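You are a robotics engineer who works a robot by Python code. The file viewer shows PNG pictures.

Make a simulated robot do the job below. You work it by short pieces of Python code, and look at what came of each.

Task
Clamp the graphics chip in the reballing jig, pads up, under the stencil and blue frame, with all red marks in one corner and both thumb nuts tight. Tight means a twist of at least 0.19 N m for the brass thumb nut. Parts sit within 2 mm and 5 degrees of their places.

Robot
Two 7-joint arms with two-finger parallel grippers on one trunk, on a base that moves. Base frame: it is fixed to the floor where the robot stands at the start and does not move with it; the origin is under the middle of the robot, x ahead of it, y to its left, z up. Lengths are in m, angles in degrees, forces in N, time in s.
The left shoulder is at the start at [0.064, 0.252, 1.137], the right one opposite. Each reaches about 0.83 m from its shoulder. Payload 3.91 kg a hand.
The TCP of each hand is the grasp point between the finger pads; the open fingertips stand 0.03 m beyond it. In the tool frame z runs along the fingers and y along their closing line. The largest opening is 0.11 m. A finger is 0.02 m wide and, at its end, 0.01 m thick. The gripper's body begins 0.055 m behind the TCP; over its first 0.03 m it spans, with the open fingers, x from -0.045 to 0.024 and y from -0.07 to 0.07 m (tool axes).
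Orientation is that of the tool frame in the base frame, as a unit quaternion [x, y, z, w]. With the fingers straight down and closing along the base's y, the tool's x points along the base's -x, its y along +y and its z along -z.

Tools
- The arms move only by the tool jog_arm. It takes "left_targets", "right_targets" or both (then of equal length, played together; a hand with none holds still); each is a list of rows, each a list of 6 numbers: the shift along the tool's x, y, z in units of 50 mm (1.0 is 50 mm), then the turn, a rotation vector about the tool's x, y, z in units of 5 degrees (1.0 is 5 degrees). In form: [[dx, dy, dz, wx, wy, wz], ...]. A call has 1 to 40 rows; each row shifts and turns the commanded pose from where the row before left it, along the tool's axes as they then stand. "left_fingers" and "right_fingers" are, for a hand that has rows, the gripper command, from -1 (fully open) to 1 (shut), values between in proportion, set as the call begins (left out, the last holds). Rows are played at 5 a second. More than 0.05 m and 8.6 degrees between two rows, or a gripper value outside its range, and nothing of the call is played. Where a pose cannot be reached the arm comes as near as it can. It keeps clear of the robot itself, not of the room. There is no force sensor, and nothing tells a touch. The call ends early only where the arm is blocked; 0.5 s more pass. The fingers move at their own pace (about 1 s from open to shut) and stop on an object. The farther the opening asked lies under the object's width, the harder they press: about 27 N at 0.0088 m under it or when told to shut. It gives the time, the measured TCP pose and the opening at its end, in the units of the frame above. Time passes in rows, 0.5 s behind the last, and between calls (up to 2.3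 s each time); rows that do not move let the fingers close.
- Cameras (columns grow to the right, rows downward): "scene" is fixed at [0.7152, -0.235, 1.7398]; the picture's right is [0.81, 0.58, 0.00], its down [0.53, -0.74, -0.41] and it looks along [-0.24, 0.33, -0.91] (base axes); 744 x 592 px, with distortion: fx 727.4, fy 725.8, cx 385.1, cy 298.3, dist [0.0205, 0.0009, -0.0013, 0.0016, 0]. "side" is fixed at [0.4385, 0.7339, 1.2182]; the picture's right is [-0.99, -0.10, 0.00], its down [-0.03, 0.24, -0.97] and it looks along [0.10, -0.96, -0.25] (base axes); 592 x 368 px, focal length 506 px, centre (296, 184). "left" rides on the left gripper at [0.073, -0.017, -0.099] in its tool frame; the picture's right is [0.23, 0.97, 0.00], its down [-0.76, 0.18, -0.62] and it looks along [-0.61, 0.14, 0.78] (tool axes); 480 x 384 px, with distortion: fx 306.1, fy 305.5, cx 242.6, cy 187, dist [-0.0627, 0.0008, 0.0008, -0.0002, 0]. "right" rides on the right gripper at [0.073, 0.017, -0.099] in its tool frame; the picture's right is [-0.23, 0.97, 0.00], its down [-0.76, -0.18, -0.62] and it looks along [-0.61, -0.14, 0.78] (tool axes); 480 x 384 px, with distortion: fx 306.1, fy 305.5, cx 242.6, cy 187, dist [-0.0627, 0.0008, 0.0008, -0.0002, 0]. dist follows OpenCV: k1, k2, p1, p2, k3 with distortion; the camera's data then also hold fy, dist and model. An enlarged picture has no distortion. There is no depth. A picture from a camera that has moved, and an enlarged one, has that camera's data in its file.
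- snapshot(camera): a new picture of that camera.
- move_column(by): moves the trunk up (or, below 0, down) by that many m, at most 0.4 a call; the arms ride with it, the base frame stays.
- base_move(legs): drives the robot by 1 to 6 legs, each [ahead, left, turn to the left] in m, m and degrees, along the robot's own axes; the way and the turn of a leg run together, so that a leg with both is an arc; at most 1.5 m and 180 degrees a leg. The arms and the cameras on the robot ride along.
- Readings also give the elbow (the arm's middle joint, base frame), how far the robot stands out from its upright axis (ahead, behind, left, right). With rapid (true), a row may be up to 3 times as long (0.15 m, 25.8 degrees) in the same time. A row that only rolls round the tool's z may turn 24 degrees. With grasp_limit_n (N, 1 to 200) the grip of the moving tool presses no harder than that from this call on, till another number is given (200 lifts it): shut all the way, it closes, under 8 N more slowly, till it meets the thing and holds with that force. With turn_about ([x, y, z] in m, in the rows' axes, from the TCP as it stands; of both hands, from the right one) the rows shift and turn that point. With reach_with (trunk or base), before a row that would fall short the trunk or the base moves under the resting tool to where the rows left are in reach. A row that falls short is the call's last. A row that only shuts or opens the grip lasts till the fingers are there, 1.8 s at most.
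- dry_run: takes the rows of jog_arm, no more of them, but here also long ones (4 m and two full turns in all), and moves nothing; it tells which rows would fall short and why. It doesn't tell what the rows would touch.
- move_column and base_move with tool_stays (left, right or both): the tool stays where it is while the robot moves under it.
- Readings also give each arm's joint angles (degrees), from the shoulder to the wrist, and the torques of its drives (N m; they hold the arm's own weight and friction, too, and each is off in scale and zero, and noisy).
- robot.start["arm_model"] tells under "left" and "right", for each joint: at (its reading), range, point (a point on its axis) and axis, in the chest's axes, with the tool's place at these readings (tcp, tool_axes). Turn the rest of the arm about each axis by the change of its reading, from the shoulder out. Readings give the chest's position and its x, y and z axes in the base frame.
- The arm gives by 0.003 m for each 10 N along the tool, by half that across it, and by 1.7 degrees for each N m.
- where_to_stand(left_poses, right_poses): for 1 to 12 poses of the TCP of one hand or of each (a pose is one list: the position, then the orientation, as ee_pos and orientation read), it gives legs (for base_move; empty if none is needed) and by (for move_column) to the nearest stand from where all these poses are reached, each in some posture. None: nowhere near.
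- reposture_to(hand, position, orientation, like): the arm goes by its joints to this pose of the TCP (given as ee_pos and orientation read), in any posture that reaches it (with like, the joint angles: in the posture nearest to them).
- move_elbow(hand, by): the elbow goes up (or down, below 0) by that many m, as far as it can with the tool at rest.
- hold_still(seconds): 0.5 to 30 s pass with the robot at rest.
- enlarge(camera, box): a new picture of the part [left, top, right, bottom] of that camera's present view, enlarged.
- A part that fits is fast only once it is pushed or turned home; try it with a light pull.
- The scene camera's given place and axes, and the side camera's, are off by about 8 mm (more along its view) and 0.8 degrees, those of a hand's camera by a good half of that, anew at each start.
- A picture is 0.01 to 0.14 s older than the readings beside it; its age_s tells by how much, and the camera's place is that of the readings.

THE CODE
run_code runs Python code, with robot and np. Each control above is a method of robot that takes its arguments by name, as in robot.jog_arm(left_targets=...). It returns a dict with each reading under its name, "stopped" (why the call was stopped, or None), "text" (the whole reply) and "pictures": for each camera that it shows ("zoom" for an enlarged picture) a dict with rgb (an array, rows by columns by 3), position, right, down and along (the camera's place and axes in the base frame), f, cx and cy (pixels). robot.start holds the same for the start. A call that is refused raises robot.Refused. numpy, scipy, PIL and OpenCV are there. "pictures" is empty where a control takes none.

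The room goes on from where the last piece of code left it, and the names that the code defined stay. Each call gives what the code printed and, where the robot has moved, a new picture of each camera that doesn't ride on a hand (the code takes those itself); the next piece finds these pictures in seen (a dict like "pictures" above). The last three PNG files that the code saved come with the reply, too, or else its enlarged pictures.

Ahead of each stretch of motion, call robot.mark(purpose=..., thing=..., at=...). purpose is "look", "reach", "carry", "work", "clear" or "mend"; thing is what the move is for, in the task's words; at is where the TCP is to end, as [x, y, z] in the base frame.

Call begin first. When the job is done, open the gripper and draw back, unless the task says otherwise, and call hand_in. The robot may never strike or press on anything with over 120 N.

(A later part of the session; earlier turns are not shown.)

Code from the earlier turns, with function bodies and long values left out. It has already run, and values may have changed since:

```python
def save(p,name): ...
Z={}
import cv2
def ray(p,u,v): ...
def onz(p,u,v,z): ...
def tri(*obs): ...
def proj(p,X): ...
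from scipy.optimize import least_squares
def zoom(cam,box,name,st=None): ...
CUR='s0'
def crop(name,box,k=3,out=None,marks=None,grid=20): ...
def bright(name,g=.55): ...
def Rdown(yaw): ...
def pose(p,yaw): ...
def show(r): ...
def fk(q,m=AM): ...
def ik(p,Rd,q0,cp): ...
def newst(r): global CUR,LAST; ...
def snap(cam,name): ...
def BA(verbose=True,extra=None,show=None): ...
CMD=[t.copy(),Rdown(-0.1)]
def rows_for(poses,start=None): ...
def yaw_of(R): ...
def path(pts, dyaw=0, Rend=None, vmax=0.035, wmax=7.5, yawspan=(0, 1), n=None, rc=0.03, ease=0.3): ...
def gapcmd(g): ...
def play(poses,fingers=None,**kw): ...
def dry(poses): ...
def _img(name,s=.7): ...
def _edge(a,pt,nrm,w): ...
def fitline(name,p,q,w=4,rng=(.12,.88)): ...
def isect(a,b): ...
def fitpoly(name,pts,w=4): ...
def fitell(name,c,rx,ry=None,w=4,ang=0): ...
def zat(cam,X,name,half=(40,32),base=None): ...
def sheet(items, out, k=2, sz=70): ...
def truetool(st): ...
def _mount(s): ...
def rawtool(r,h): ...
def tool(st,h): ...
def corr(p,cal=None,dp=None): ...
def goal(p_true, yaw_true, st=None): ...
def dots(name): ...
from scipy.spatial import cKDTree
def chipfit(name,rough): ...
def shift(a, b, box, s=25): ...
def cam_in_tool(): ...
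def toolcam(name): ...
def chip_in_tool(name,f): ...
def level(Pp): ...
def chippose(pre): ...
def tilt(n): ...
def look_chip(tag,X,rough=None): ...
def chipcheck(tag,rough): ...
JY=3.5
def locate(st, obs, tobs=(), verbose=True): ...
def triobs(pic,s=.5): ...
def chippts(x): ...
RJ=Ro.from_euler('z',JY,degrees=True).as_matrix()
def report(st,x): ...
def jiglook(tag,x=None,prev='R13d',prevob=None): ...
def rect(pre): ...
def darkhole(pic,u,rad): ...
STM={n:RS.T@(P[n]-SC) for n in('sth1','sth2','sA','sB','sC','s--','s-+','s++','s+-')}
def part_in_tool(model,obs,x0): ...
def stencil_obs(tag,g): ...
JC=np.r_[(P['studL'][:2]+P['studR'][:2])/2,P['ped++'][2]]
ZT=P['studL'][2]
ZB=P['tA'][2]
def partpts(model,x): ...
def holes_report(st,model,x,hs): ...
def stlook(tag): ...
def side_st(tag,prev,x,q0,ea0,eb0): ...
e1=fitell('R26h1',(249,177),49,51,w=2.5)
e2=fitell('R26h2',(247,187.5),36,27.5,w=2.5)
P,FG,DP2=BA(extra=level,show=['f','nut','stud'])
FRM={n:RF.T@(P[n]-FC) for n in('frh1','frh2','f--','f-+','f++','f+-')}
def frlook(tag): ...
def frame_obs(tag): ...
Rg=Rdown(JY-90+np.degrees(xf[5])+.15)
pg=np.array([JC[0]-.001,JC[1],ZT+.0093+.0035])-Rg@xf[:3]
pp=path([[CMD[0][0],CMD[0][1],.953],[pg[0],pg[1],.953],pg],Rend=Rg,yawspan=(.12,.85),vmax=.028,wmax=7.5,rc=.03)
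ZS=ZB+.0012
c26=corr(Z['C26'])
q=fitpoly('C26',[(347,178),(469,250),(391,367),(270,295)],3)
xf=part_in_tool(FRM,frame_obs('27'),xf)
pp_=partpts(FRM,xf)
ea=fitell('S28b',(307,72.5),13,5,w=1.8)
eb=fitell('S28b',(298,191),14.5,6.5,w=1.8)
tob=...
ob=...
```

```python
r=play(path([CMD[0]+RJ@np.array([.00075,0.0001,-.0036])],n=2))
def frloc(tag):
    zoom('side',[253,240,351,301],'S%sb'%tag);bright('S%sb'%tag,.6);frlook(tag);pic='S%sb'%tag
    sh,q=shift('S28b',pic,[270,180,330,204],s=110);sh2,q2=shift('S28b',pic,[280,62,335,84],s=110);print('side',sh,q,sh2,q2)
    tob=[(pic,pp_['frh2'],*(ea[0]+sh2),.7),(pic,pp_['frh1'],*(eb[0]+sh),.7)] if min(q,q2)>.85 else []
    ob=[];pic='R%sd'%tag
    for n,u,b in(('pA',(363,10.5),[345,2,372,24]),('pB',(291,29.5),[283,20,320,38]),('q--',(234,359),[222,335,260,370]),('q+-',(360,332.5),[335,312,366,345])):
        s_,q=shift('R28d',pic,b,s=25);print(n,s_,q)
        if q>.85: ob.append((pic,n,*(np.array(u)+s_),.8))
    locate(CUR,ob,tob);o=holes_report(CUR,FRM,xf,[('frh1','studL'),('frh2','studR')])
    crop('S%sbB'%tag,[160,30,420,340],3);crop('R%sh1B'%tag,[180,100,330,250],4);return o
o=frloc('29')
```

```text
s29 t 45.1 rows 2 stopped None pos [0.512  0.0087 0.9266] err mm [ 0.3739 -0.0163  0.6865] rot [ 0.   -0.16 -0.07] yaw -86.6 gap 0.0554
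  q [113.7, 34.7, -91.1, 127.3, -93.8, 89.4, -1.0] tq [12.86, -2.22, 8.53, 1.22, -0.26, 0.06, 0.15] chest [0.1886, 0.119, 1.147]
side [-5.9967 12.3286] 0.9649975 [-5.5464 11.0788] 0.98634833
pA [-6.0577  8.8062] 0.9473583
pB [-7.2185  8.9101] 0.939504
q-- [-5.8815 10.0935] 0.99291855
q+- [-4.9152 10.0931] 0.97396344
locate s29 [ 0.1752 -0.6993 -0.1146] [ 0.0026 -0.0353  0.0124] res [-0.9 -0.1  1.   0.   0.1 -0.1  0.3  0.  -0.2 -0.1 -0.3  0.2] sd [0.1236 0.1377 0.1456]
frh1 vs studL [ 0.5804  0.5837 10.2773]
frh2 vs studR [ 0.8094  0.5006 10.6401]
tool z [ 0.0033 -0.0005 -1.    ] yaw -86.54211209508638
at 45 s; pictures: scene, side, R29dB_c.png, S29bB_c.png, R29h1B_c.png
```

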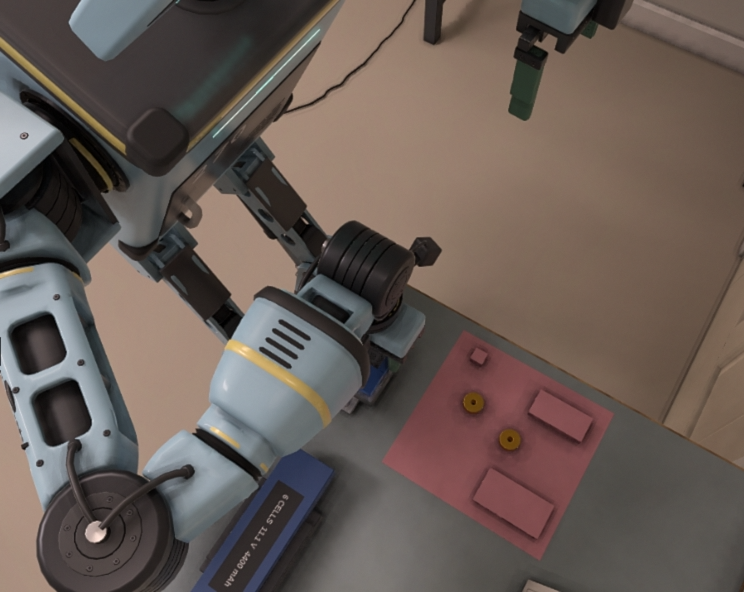

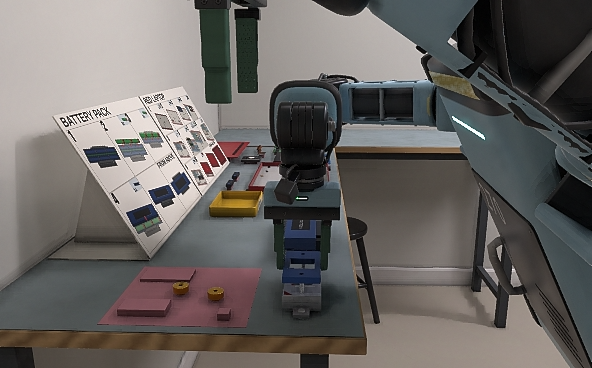

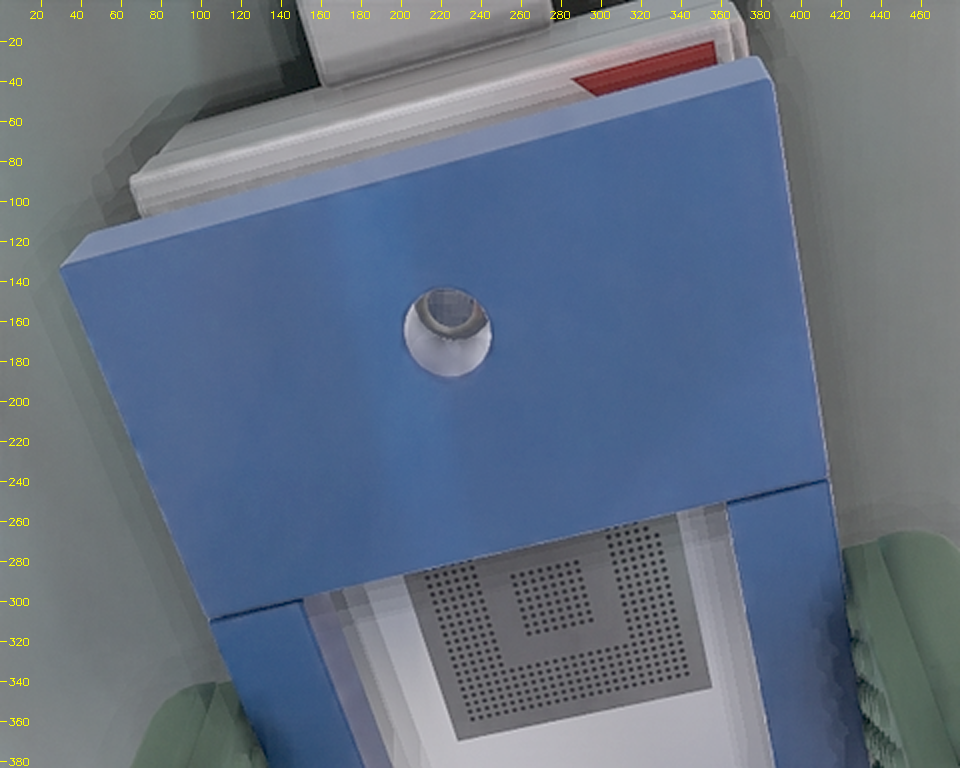

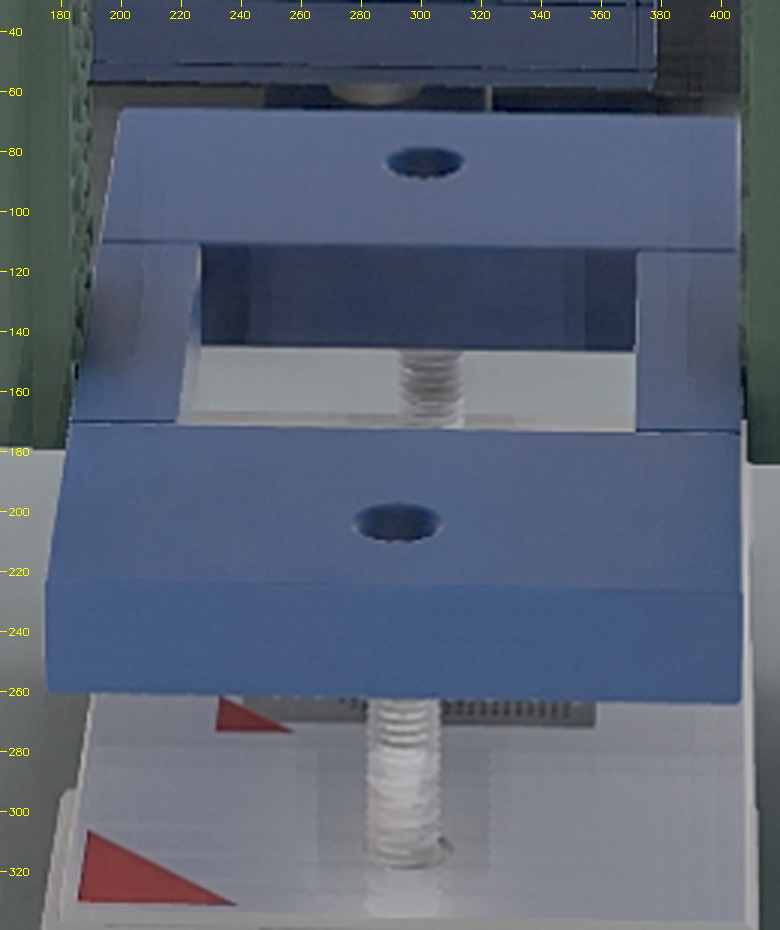

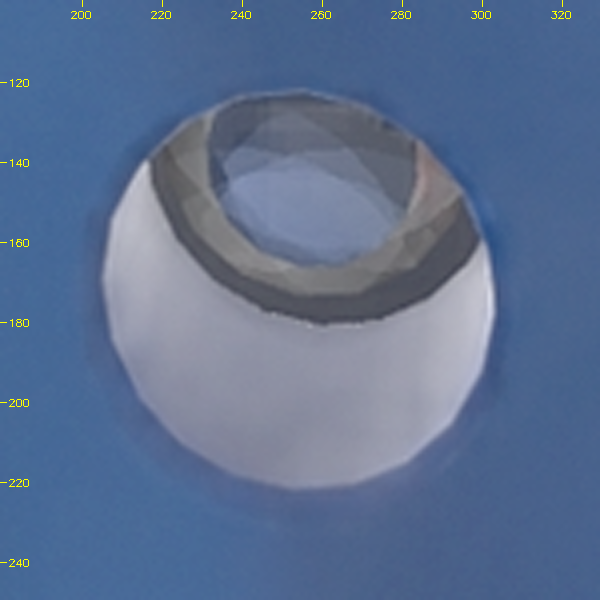

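```python
r=play(path([CMD[0]+RJ@np.array([-.0005,-.0004,-.0015]),CMD[0]+RJ@np.array([-.0005,-.0004,-.008])],n=4,rc=.001))
zoom('side',[253,240,351,301],'S30b');bright('S30b',.6);frlook('30');crop('S30bB',[160,30,420,340],3)
print(shift('S28b','S30b',[270,180,330,204],s=110),shift('S28b','S30b',[280,62,335,84],s=110))
```

```text
s30 t 46.2 rows 4 stopped None pos [0.512  0.0076 0.9184] err mm [ 0.8486 -0.6865  0.4865] rot [-0.07 -0.25 -0.07] yaw -86.6 gap 0.0554
  q [112.7, 34.8, -91.8, 127.2, -95.1, 88.9, -1.1] tq [12.78, -1.71, 8.67, 1.4, -0.22, 0.06, 0.18] chest [0.1885, 0.119, 1.147]
(array([-5.8896, 43.6   ]), np.float32(0.93943983)) (array([-5.1438, 39.7266]), np.float32(0.967923))
at 46 s; pictures: scene, side, hh.png, R30dB_c.png, S30bB_c.png
```

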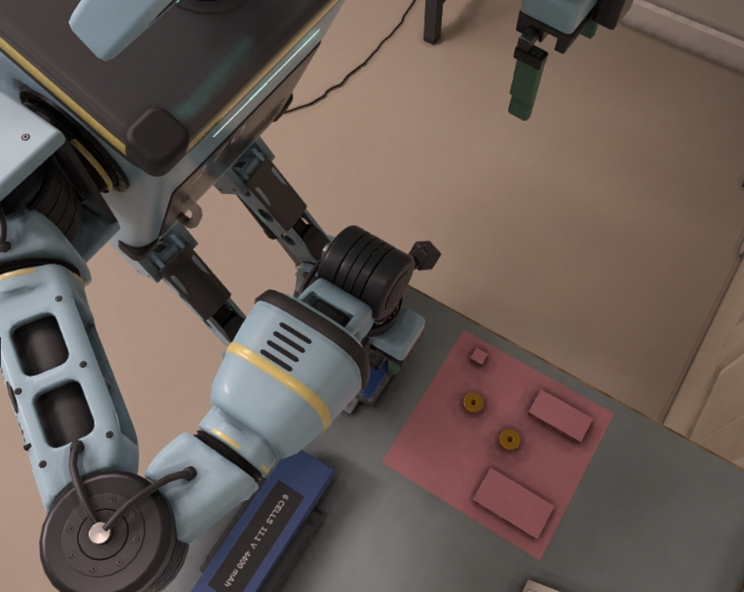

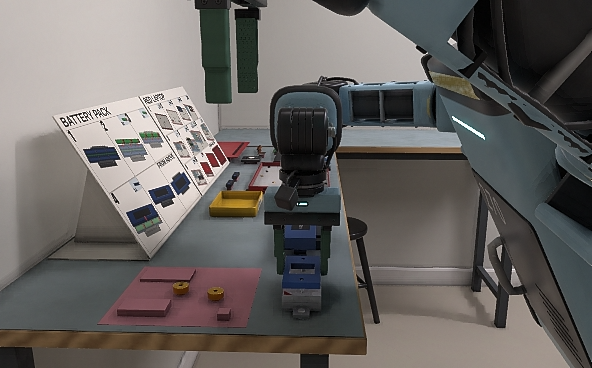

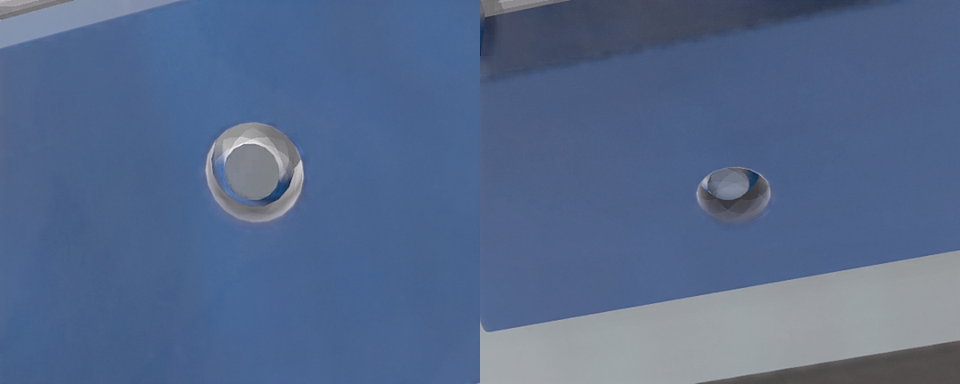

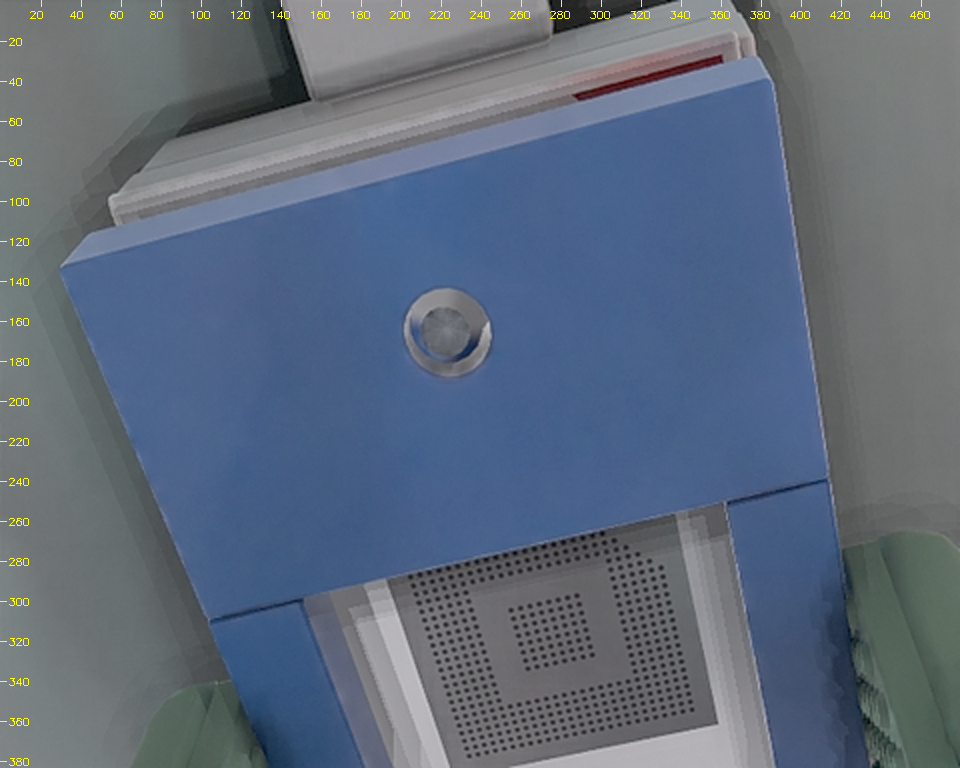

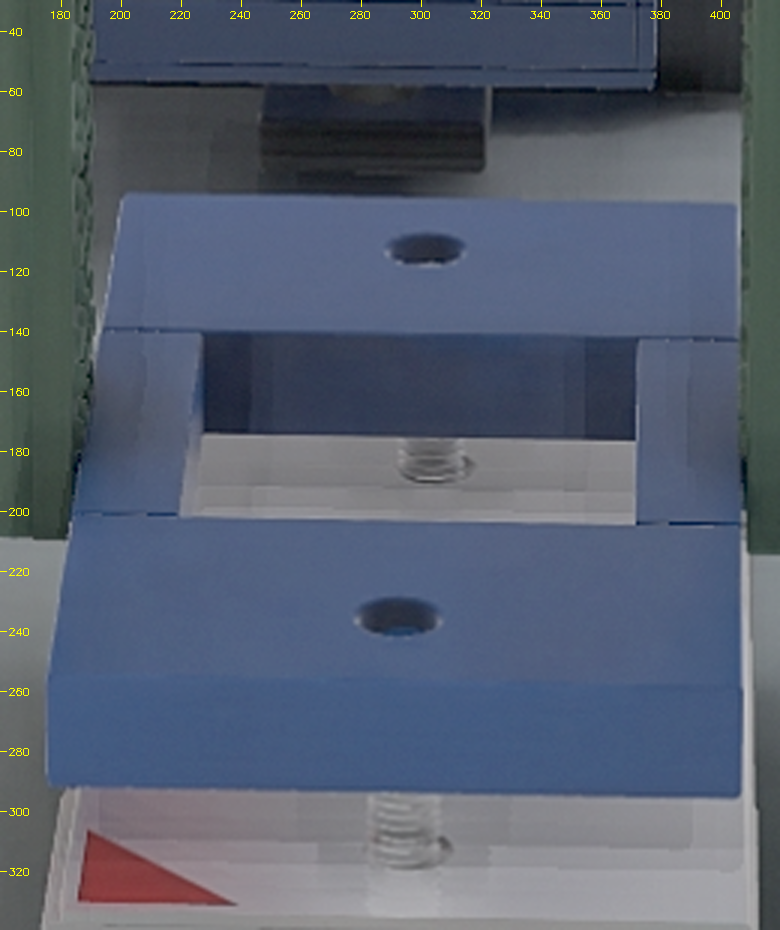

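```python
r=play(path([CMD[0]+RJ@np.array([-.0003,0,-.0116])],n=4))
zoom('side',[253,256,351,317],'S31b');bright('S31b',.6);crop('S31bB',[160,20,420,330],3);zoom('right',[135,10,315,154],'R31d');bright('R31d',.6);crop('R31dB',[0,0,480,384],2)
```

```text
s31 t 47.3 rows 4 stopped None pos [0.5116 0.0081 0.9075] err mm [ 0.748  -0.1682  1.1865] rot [ 0.09 -0.24 -0.15] yaw -86.7 gap 0.0554
  q [111.5, 35.0, -92.7, 127.4, -96.9, 88.0, -1.0] tq [11.18, -1.57, 7.43, 1.94, 0.27, 0.16, 0.08] chest [0.1887, 0.1191, 1.1471]
at 47 s; pictures: scene, side, S31bB_c.png, R31d.png, R31dB_c.png
```

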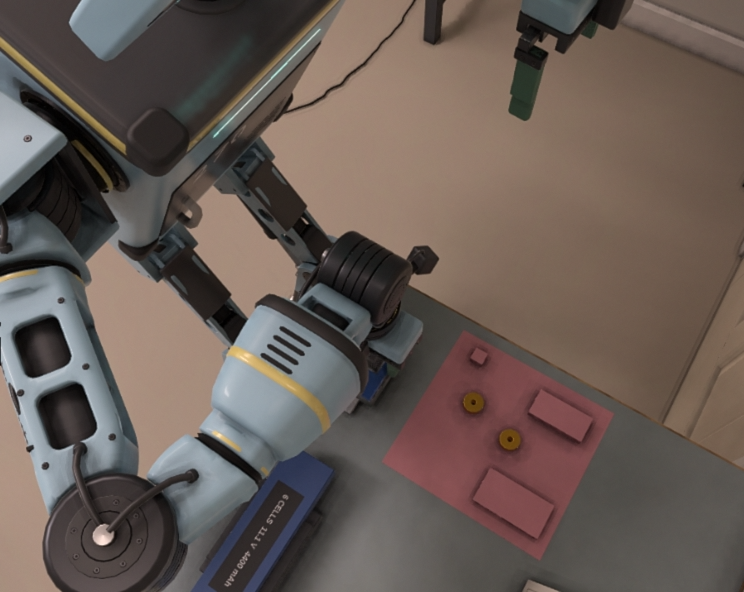

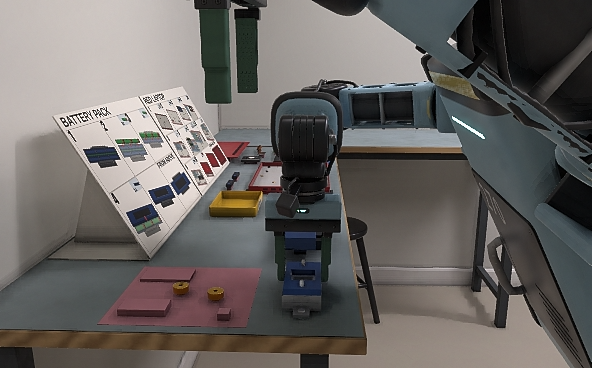

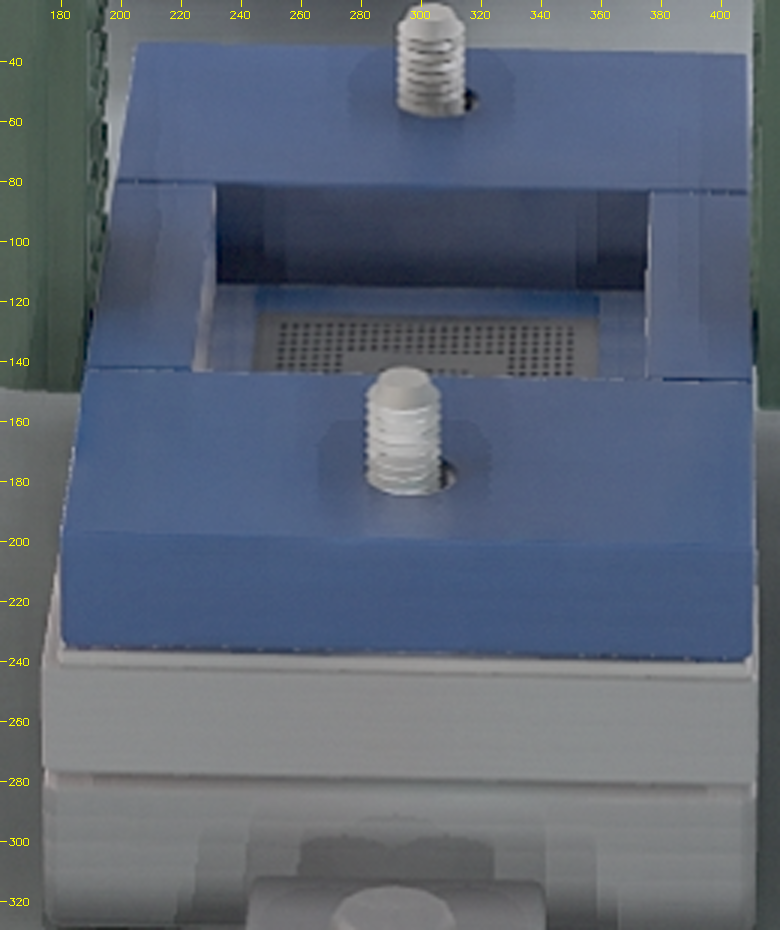

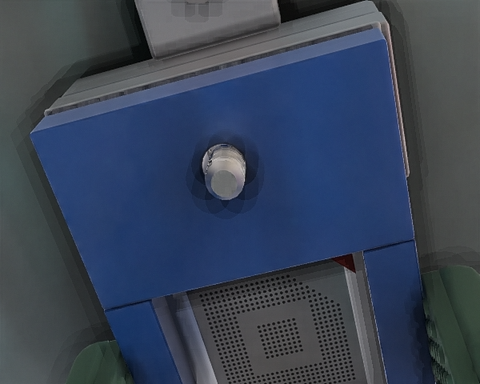

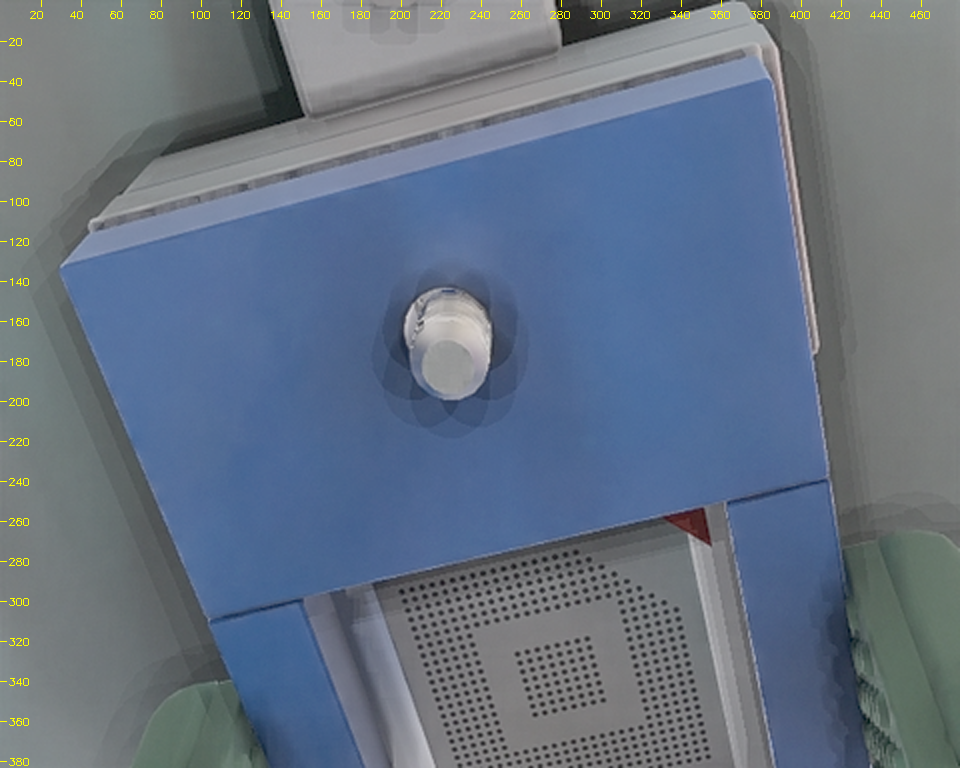

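```python
zoom('scene',[455,385,530,455],'nutC');zoom('side',[165,274,235,310],'nutS')
def nutpoly(pic,c3,zt):
    # top outline of a nut: radius and the direction of a flat's normal (mod 360/14)
    cp=corr(Z[pic]);a=_img(pic);TH=np.radians(np.arange(0,360,2.));rs=[]
    for th in TH:
        d=np.array([np.cos(th),np.sin(th),0]);p0=proj(cp,c3+d*.0122);p1=proj(cp,c3+d*.0132);n=p1-p0;k=np.linalg.norm(n)
        e,g=_edge(a,p0,n/k,.8*k);rs.append(np.linalg.norm((onz(cp,*e,zt)-c3)[:2]))
    rs=np.array(rs);A=np.c_[np.ones_like(TH),np.cos(TH),np.sin(TH),np.cos(2*TH),np.sin(2*TH),np.cos(14*TH),np.sin(14*TH)];w=np.ones_like(TH)
    for i in range(8):
        x=np.linalg.lstsq(A*w[:,None],rs*w,rcond=None)[0];w=1/np.sqrt(1+((rs-A@x)/.0001)**2)
    vert=np.degrees(np.arctan2(x[6],x[5]))/14
    print(pic,'r',x[0]*1e3,'centre off',x[1:3]*1e3,'amp',np.hypot(x[5],x[6])*1e3,'flat normal',(vert+180/14)%(360/14));return (vert+180/14)%(360/14)
for pic,n in(('nutC','nut1'),('R2nut1','nut1'),('nutC','nut2'),('R26n','nut2')): nutpoly(pic,P[n],P[n][2])
bright('nutS',.6);crop('nutSB',[290,80,560,330],3)
CP=np.array(LAST['chest position']);CA=np.array(robot.start['chest axes']).T
q=np.array(LAST['right_joint angles'])
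for n,p,y in[('n1',[.6438,.035,.885],45),('sL',[.5096,.0467,.93],70),('sL',[.5096,.0467,.93],-90),('n2',[.7033,.0215,.885],30),('sR',[.5142,-.029,.93],70)]:
    q,e,el=ik(np.array(p),Rdown(y),q,CP);print(n,y,q.round(0),round(e,1))
```

```text
nutC r 12.202713254855455 centre off [ 0.0344 -0.0117] amp 0.12948634183122615 flat normal 22.416346621378167
R2nut1 r 12.273244412382487 centre off [-0.006  -0.0143] amp 0.11968774509147682 flat normal 22.696916173508342
nutC r 12.21274825382085 centre off [ 0.0594 -0.0068] amp 0.12744823360806676 flat normal 0.7122501245776505
R26n r 12.292179177082904 centre off [ 0.0202 -0.0237] amp 0.12696202079594965 flat normal 0.8401332817422382
n1 45 [ 113.   25.  -95.   96.  -95.   83. -153.] 0.0
sL 70 [ 117.   28.  -94.  124.  -92.   87. -153.] 0.0
sL -90 [114.  28. -91. 124. -93.  89.   6.] 0.0
n2 30 [ 112.   22.  -94.   82.  -93.   84. -150.] 0.0
sR 70 [ 117.   42.  -94.  130.  -92.   87. -162.] 0.0
at 47 s; pictures: nutC.png, nutS.png, nutSB_c.png
```

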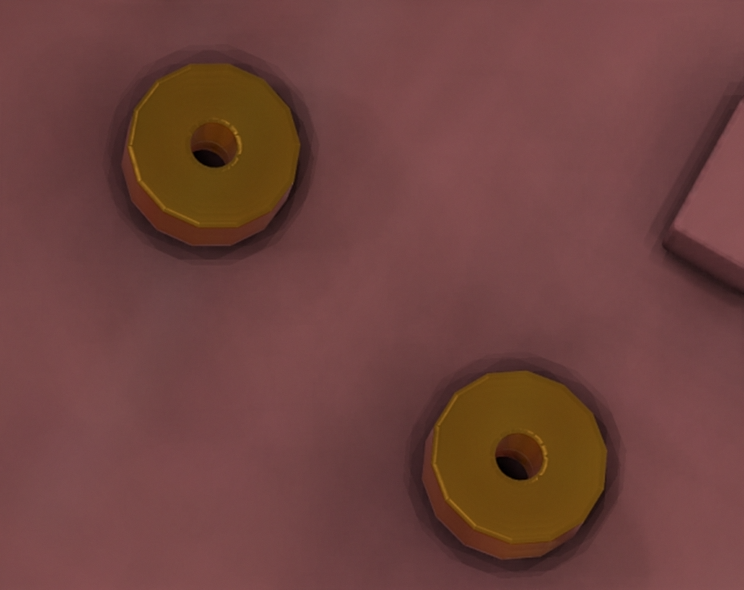

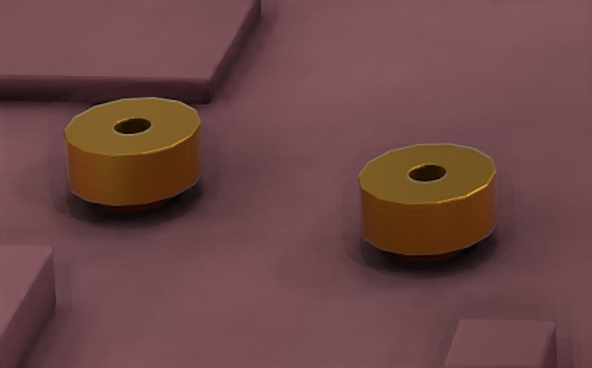

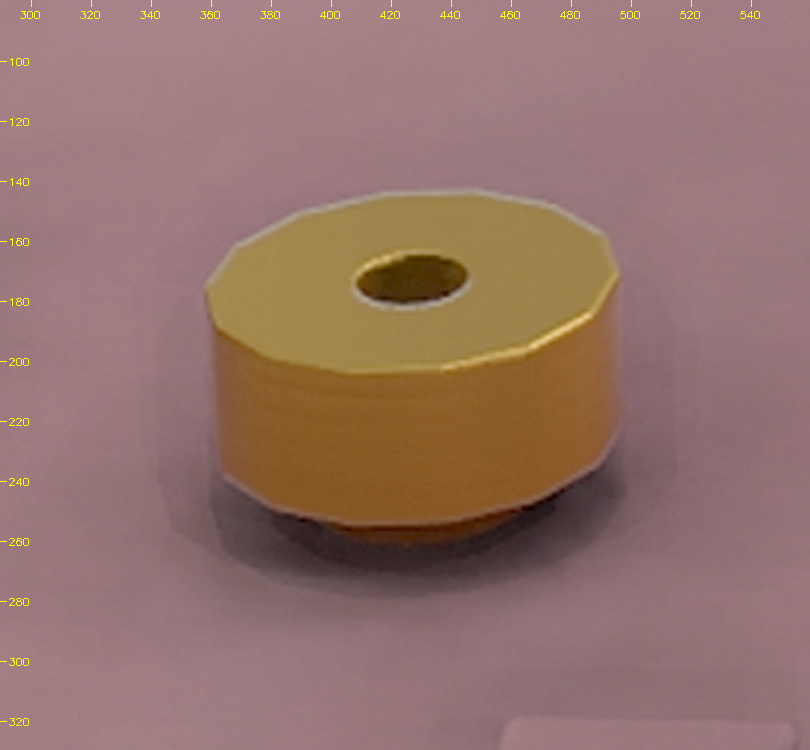

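```python
robot.mark(purpose="clear",thing="blue frame",at=[0.512,0.009,0.95])
r=play([(CMD[0],CMD[1])],gapcmd(.066))
N1=P['nut1'].copy();pg=np.array([N1[0]-.0003,N1[1]+.0005,N1[2]-.009+.03-.0005])
pp=path([[CMD[0][0],CMD[0][1],.965],[pg[0],pg[1],.95],pg],dyaw=35.5-yaw_of(CMD[1]),Rend=Rdown(35.5),yawspan=(.1,.9),vmax=.035,wmax=8.4,rc=.03)
d=robot.dry_run(right_targets=rows_for(pp));print(len(pp),d['text'])
k=next(i for i,(p,R) in enumerate(pp) if p[2]>.945)+1;print(k)
if 'every row is in reach' in d['text'] and r['right_finger_gap']>.062:
    r=play(pp[:k])
    robot.mark(purpose="reach",thing="first thumb nut",at=[float(a) for a in pg])
    r=play(pp[k:],gapcmd(.038))
    snap('right','R34');zoom('right',[190,108,290,188],'R34n');zat('side',N1,'S34a',half=(49,30.5),base='sd0')
```

```text
s32 t 47.9 rows 1 stopped None pos [0.5107 0.0095 0.9068] err mm [-0.152   1.2318  0.4865] rot [ 0.08 -0.08 -0.15] yaw -86.7 gap 0.0666
  q [111.4, 35.0, -92.7, 127.5, -97.0, 88.0, -0.9] tq [13.03, -2.11, 8.47, 1.28, -0.09, 0.21, 0.15] chest [0.1885, 0.119, 1.147]
24 every row is in reach
6
s33 t 49.6 rows 6 stopped None pos [0.515  0.008  0.9481] err mm [ 1.9875 -0.7109 -0.9969] rot [-0.16 -0.02 -0.28] yaw -74.5 gap 0.0666
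  q [115.3, 34.8, -88.6, 126.9, -90.3, 91.3, -13.7] tq [12.31, -2.2, 8.16, 0.98, -0.2, 0.16, 0.22] chest [0.1885, 0.119, 1.147]
s34 t 53.6 rows 18 stopped None pos [0.6459 0.0351 0.8856] err mm [ 2.3828 -0.3527  1.2092] rot [-0.   -0.   -0.33] yaw 35.2 gap 0.0378
  q [110.3, 24.7, -92.1, 95.8, -96.3, 85.8, -143.9] tq [15.62, -2.26, 9.08, 1.33, -0.18, 0.15, 0.18] chest [0.1893, 0.1192, 1.1461]
at 54 s; pictures: scene, side, R34.png, R34n.png, S34a.png
```

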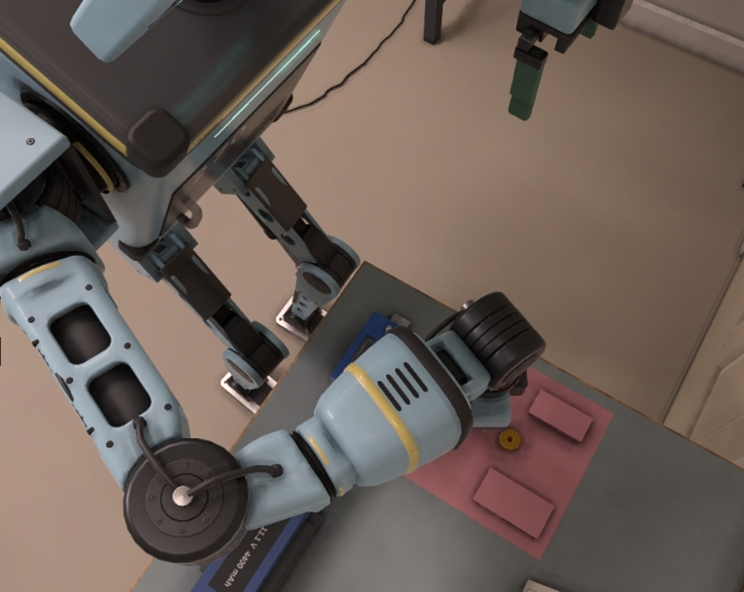

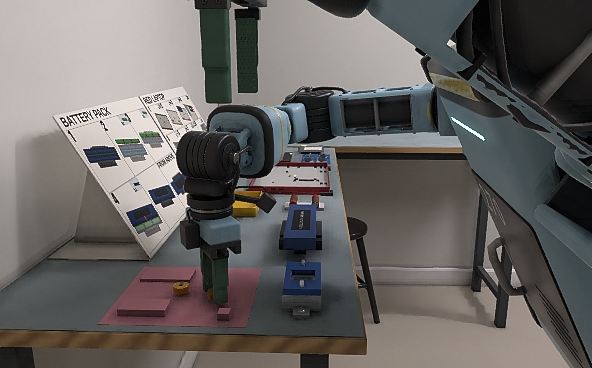

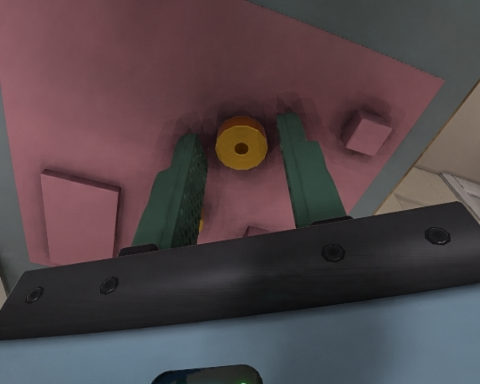

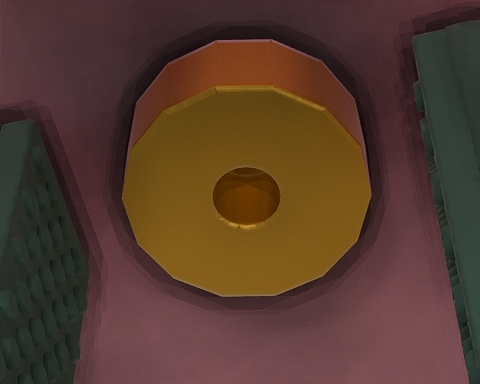

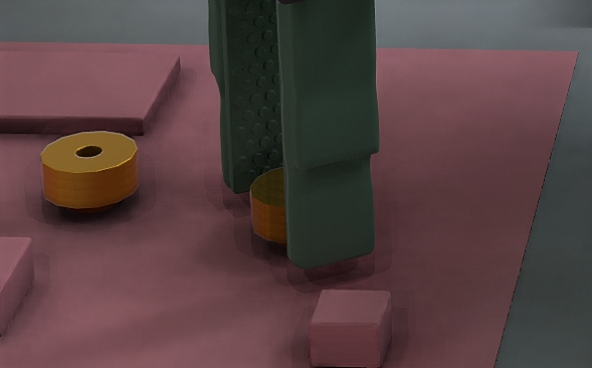

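```python
STEP=2*np.pi/14
def nut_in_tool(pic,x0,rflat=None,fixz=False,ph0=None,verbose=True):
    q=toolcam(pic);a=_img(pic);x=np.array(x0[:3],float);rf=rflat or RFLAT
    img=np.asarray(Z[pic]['rgb']).astype(float);m=((img[...,1]>1.9*img[...,2])&(img[...,1]>.6*img[...,0])&(img[...,0]>img[...,1])).astype(np.uint8)
    m=cv2.morphologyEx(m,cv2.MORPH_OPEN,np.ones((5,5),np.uint8));cs=cv2.findContours(m,cv2.RETR_EXTERNAL,cv2.CHAIN_APPROX_NONE)[0];c=max(cs,key=cv2.contourArea);el=cv2.fitEllipse(cv2.convexHull(c))
    o,d=ray(q,*el[0]);x=o+d*(x[2]-o[2])/d[2]
    k=Z[pic]['f']/((x-q['position'])@q['along'])/1000
    h=fitell(pic,proj(q,x),3.15*k,2.85*k,w=5,ang=-5)
    TH=np.radians(np.r_[np.arange(115,246,2.),np.arange(30,66,2.),np.arange(295,331,2.)]);wt=np.where((TH>2)&(TH<4.3),1,.25)
    def out(p,rf):
        r=rf/np.cos((TH-p[3]+STEP/2)%STEP-STEP/2);return np.c_[p[0]+r*np.cos(TH),p[1]+r*np.sin(TH),np.full(len(TH),p[2])]
    best=None
    for ph in ([ph0] if ph0 is not None else np.arange(3)*STEP/3):
        p=np.r_[x,ph,rf]
        for w in(7,3,2):
            c0=proj(q,p[:3]);U=np.array([proj(q,X) for X in out(p,p[4])]);Nn=(U-c0)/np.linalg.norm(U-c0,axis=1)[:,None]
            E=np.array([_edge(a,u,n,w)[0] for u,n in zip(U,Nn)])
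            def res(p):
                U=np.array([proj(q,X) for X in out(p,p[4])])
                return np.r_[((U-E)*Nn).sum(1)*wt,(proj(q,p[:3])-h[0])*3,(p[2]-x0[2])/(1e-6 if fixz else .005),(p[4]-rf)/(.01 if fixz else 1e-6)]
            s=least_squares(res,p,x_scale=[.001,.001,.001,.1,.001],loss='soft_l1',f_scale=.5);p=s.x
        if best is None or s.cost<best.cost: best=s
    p=best.x
    if verbose: print(pic,'nut top in tool',p[:3]*1e3,'flat vs pads %.1f'%((np.degrees(p[3])-90+180/14)%(360/14)-180/14),'rflat %.3f'%(p[4]*1e3),'cost %.1f'%best.cost)
    return p
t,R,g=truetool('s26');RFLAT=.0122
t,R,g=tool('s34','right');print('by readings',R.T@(N1-t)*1e3)
p=nut_in_tool('R34n',R.T@(N1-t),fixz=True)
p=nut_in_tool('R34n',R.T@(N1-t),rflat=.0122)
```

```text
by readings [ 1.2812  0.5653 21.6004]
R34n nut top in tool [ 0.6264  0.6258 21.6004] flat vs pads -0.5 rflat 12.221 cost 1.3
R34n nut top in tool [ 0.7492  0.6546 21.3942] flat vs pads -0.5 rflat 12.200 cost 1.4
at 54 s; pictures: none, as the robot has not moved
```

```python
r=play([(CMD[0]+CMD[1]@np.array([.0007,.00065,.0005]),CMD[1])],1.0,grasp_limit_n=15)
zoom('right',[190,108,290,188],'R35n');pn=nut_in_tool('R35n',[0,0,.021])
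```

```text
s35 t 54.8 rows 1 stopped None pos [0.6446 0.0349 0.8834] err mm [ 2.0301 -0.6754 -0.4908] rot [-0.   -0.   -0.33] yaw 35.2 gap 0.0235
  q [110.2, 24.6, -92.2, 96.0, -96.5, 85.8, -143.7] tq [15.84, -1.3, 9.14, 1.71, -0.2, 0.09, 0.22] chest [0.1893, 0.1192, 1.1461]
R35n nut top in tool [ 0.3139  0.0075 20.1578] flat vs pads 0.2 rflat 12.200 cost 2.2
at 55 s; pictures: scene, side, R35n.png
```

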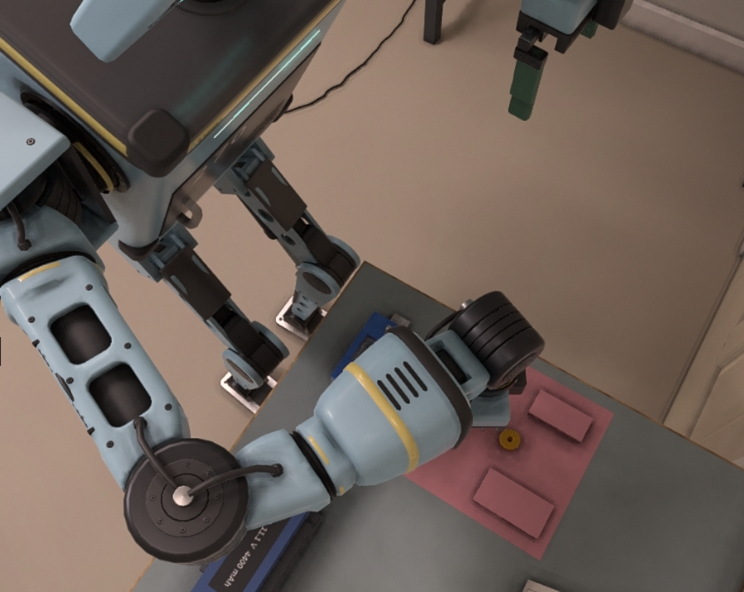

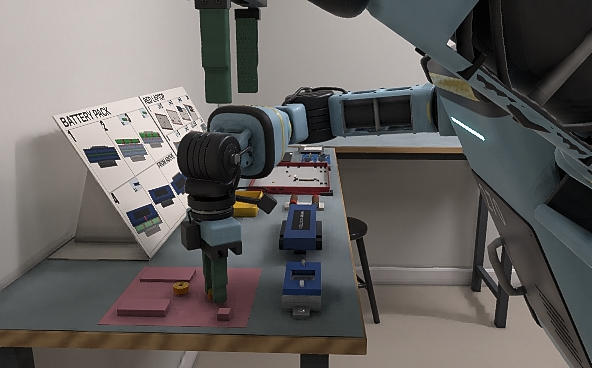

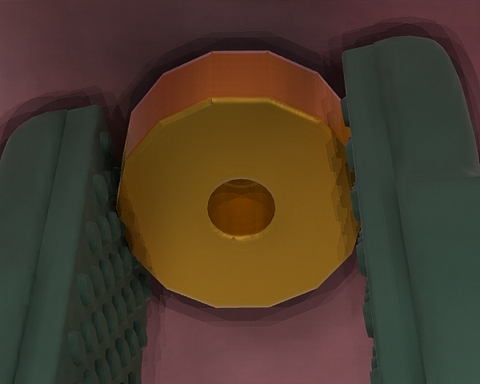

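```python
HN=.0142;SL=P['studL'].copy();SR=P['studR'].copy()
Rg=Rdown(78);pg=np.array([SL[0]-.001,SL[1],SL[2]+.003+HN])-Rg@pn[:3];print(pg)
robot.mark(purpose="carry",thing="first thumb nut",at=[float(SL[0]),float(SL[1]),float(pg[2]-.004)])
pp=path([[CMD[0][0],CMD[0][1],.95],[pg[0],pg[1],.95],pg],Rend=Rg,yawspan=(.15,.85),vmax=.028,wmax=7.5,rc=.025)
d=robot.dry_run(right_targets=rows_for(pp));print(len(pp),d['text'])
if 'every row is in reach' in d['text']:
    r=play(pp)
    snap('right','R36');zoom('right',[190,108,290,188],'R36n');zoom('right',[140,0,340,160],'R36d');zoom('side',[270,255,336,296],'S36');bright('S36',.6)
    pn=nut_in_tool('R36n',pn);bright('R36d',.6);crop('R36dB',[0,0,480,384],2);crop('S36B',[100,0,500,368],2)
```

```text
[0.5087 0.047  0.9306]
11 every row is in reach
s36 t 57.4 rows 11 stopped None pos [0.5108 0.0465 0.9328] err mm [ 2.1056 -0.5115  2.1622] rot [ 0.14 -0.18 -0.18] yaw 77.8 gap 0.0235
  q [115.2, 27.7, -91.0, 124.1, -92.3, 89.3, -161.6] tq [12.96, -1.63, 8.43, 0.8, -0.2, 0.09, 0.12] chest [0.1899, 0.1194, 1.1454]
R36n nut top in tool [ 5.1979  0.9779 16.2102] flat vs pads -10.1 rflat 12.200 cost 16.7
at 57 s; pictures: scene, side, S36.png, R36dB_c.png, S36B_c.png
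```

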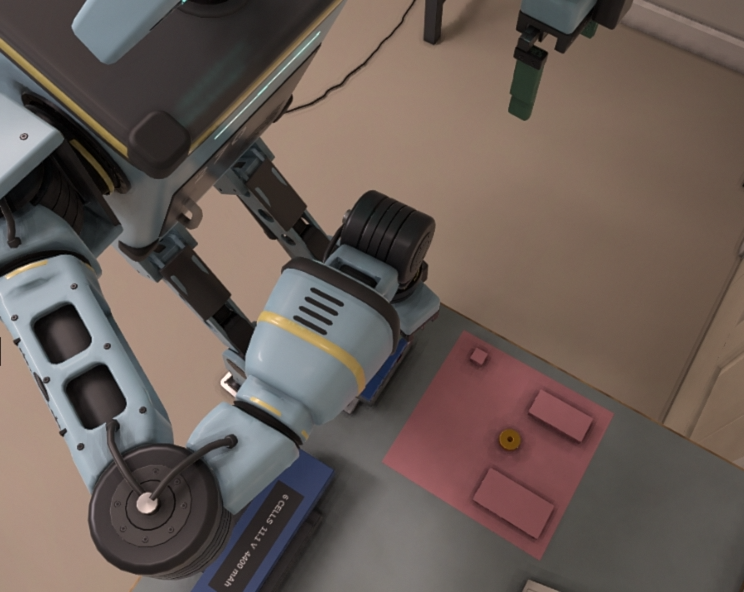

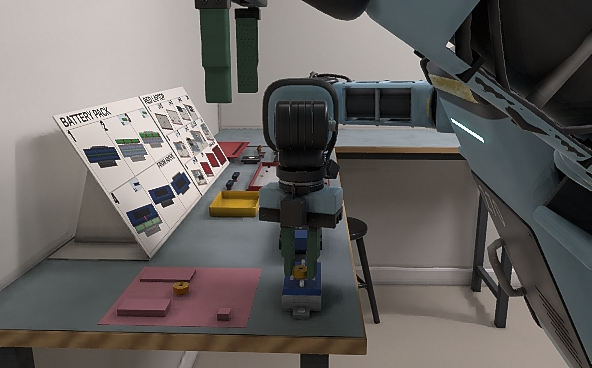

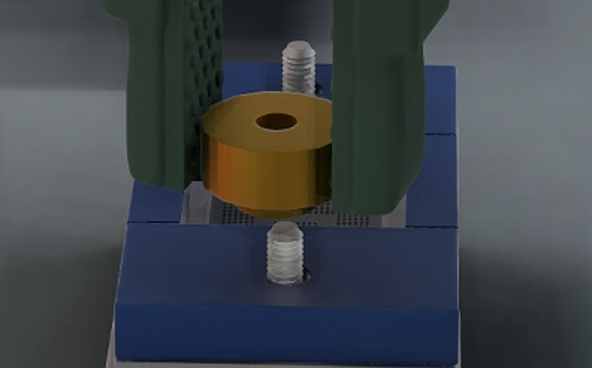

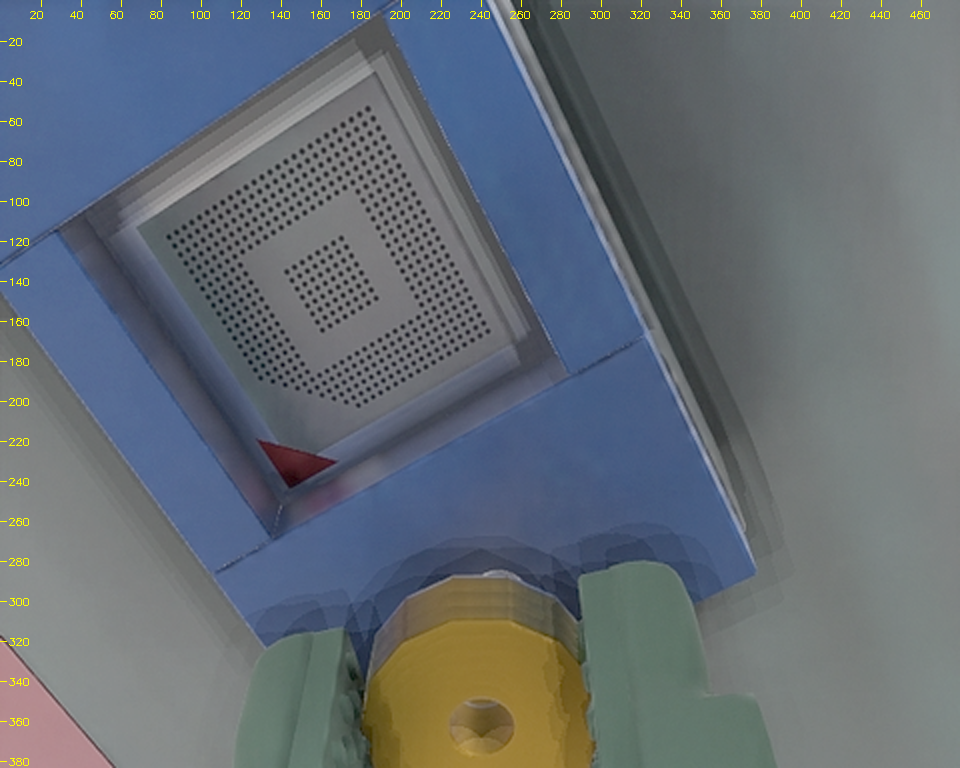

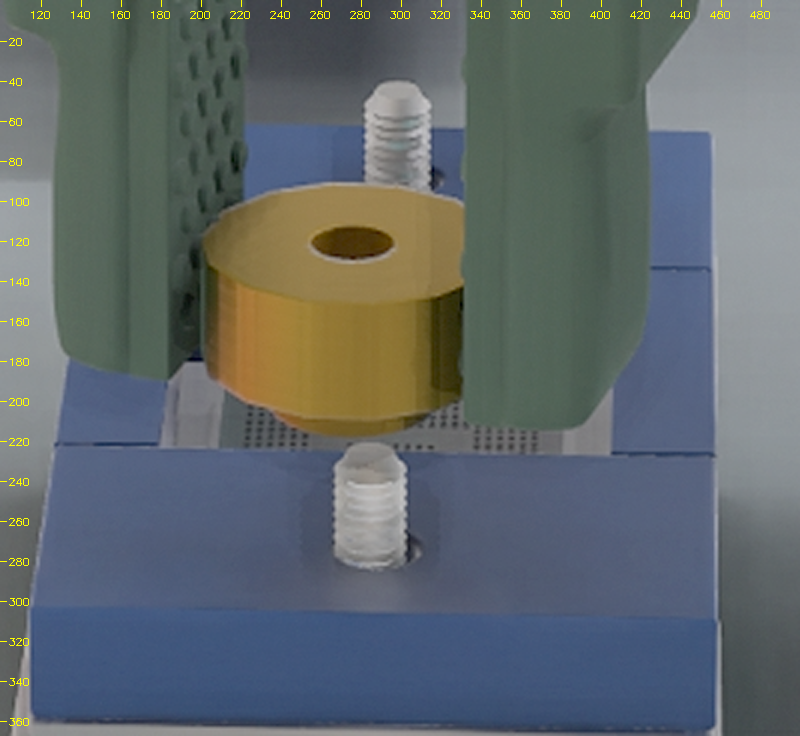

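```python
pn=nut_in_tool('R35n',[0,0,.021])
print(fitell('R35n',(241,208),34,29,w=3)[0],fitell('R36n',(241,208),34,29,w=3)[0])
def darkdots(name,ks=9):
    a=np.asarray(Z[name]['rgb']).astype(np.float32).mean(2);g=cv2.GaussianBlur(a,(0,0),.7)
    th=cv2.morphologyEx(g,cv2.MORPH_CLOSE,np.ones((ks,ks),np.uint8))-g
    rel=th/(g+th+1);mx=(th==cv2.dilate(th,np.ones((3,3),np.uint8)))&(rel>.15)&(th>6);ys,xs_=np.nonzero(mx);o=[]
    for y,x in zip(ys,xs_):
        if 1<x<a.shape[1]-2 and 1<y<a.shape[0]-2:
            f=lambda a,b,c:.5*(a-c)/(a-2*b+c-1e-9);o.append((x+f(*th[y,x-1:x+2]),y+f(*th[y-1:y+2,x])))
    return np.array(o)
D=darkdots('C26');W=np.array([onz(c26,u,v,ZS) for u,v in D]);qc=np.mean([P[k] for k in('q-+','q++','q+-','q--')],0);L=(W-qc)@RJ;k=(abs(L[:,:2])<.0132).all(1)
PAT=W[k];print(len(PAT),L[k].min(0),L[k].max(0))
def patobs(pic,rough,s=1.2):
    # rough: {(sx,sy):(u,v)} of the pattern's corner holes
    m=np.abs(L[k]).max(0)[:2].mean();src=np.array([(a*m,b*m) for a,b in rough]);dst=np.array(list(rough.values()),float)
    cp=corr(Z[pic]);U=np.array([proj(cp,X) for X in PAT]);Uc=np.array([proj(cp,qc+RJ@np.r_[p,0]) for p in src]);U=U+(dst-Uc).mean(0)
    Dd=darkdots(pic);T=cKDTree(Dd)
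    for thr in(2.2,1.5,1):
        d,i=T.query(U);mm=d<thr;H=cv2.findHomography(L[k][mm,:2],Dd[i[mm]])[0];U=cv2.perspectiveTransform(L[k][None,:,:2].copy(),H)[0]
    print('pattern dots',mm.sum(),np.sqrt((d[mm]**2).mean()))
    return [(pic,qc+RJ@np.array([a,b,0]),*cv2.perspectiveTransform(np.array([[[a,b]]]),H)[0,0],.4) for a in(-.012,.012) for b in(-.012,.012)]
ob=patobs('R36d',{(-1,-1):(184,53),(1,-1):(84,117.5),(-1,1):(243.5,164.5)})
e=fitell('S36',(275.5,120.5),21,8.5,w=2);print(e)
locate('s36',ob,[('S36',pn[:3],*e[0],.8)])
def nutrep(S,pn):
    t,R,g=truetool(CUR);b=t+R@(pn[:3]+[0,0,HN]);print('nut bottom vs stud tip',(b-S)*1e3,'tool z',R[:,2],'true-cmd',(t-CMD[0])*1e3);return b-S
d=nutrep(SL,pn)
```

```text
R35n nut top in tool [ 0.3139  0.0075 20.1578] flat vs pads 0.2 rflat 12.200 cost 2.2
[240.8036 207.2872] [240.7289 207.3067]
508 [-0.0125 -0.0125 -0.    ] [0.0125 0.0125 0.    ]
pattern dots 508 0.07546204902693843
(array([276.0007, 120.9893]), 8.294440269470215, 20.319644927978516, 89.94035339355469)
locate s36 [ 0.0942 -0.3859 -1.0006] [ 0.0068  0.0855 -0.0741] res [ 0.1 -0.2  0.1 -0.1  0.2 -0.   0.2  0.1  0.8  0. ] sd [0.1224 0.1302 0.125 ]
nut bottom vs stud tip [ 1.3714 -0.3094  4.0158] tool z [ 0.0013  0.0004 -1.    ] true-cmd [ 2.327  -0.3225  1.016 ]
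at 57 s; pictures: none, as the robot has not moved
```

```python
r=play(path([CMD[0]+np.array([-.0013,.0003,-.0032])],n=2))
def nutloc(tag,S,pn,prevd,prevS,rough,eS,sbox=[270,255,336,296]):
    zoom('right',[140,0,340,160],'R%sd'%tag);zoom('side',sbox,'S'+tag);bright('S'+tag,.6);crop('S%sB'%tag,[100,0,500,368],2);bright('R%sd'%tag,.6);crop('R%sdB'%tag,[0,0,480,384],2)
    c=np.mean([rough[(1,-1)],rough[(-1,1)]],0);sh,q=shift(prevd,'R%sd'%tag,[int(c[0])-55,int(c[1])-55,int(c[0])+55,int(c[1])+55],s=35);print('pattern shift',sh,q)
    rough={k_:np.array(v)+sh for k_,v in rough.items()};ob=patobs('R%sd'%tag,rough)
    sh,q=shift(prevS,'S'+tag,[int(eS[0])-35,int(eS[1])-18,int(eS[0])+35,int(eS[1])+18],s=60);print('side shift',sh,q);eS=eS+sh
    locate(CUR,ob,[('S'+tag,pn[:3],*eS,.8)]);return nutrep(S,pn),rough,eS
RG={(-1,-1):(184,53),(1,-1):(84,117.5),(-1,1):(243.5,164.5)}
d,RG,eS=nutloc('37',SL,pn,'R36d','S36',RG,e[0])
```

```text
s37 t 58.1 rows 2 stopped None pos [0.5085 0.0469 0.928 ] err mm [ 1.1056 -0.4115  0.5622] rot [ 0.14 -0.18 -0.18] yaw 77.8 gap 0.0235
  q [114.8, 27.6, -91.4, 124.6, -93.0, 89.1, -161.0] tq [12.97, -1.33, 8.53, 1.27, -0.19, 0.1, 0.15] chest [0.1899, 0.1195, 1.1455]
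pattern shift [-15.1354   8.8974] 0.7067565
pattern dots 508 0.07966120674909748
side shift [17.1396 27.4814] 0.9506256
locate s37 [-0.0494 -0.0346 -0.773 ] [ 0.0067  0.0579 -0.0397] res [-0.  -0.2  0.2 -0.   0.   0.   0.2  0.1  0.6 -0. ] sd [0.1193 0.1202 0.1236]
nut bottom vs stud tip [-1.4717  0.3765 -0.3959] tool z [ 0.0018  0.0022 -1.    ] true-cmd [ 0.7662  0.0021 -0.1952]
at 58 s; pictures: scene, side, S37.png, S37B_c.png, R37dB_c.png
```

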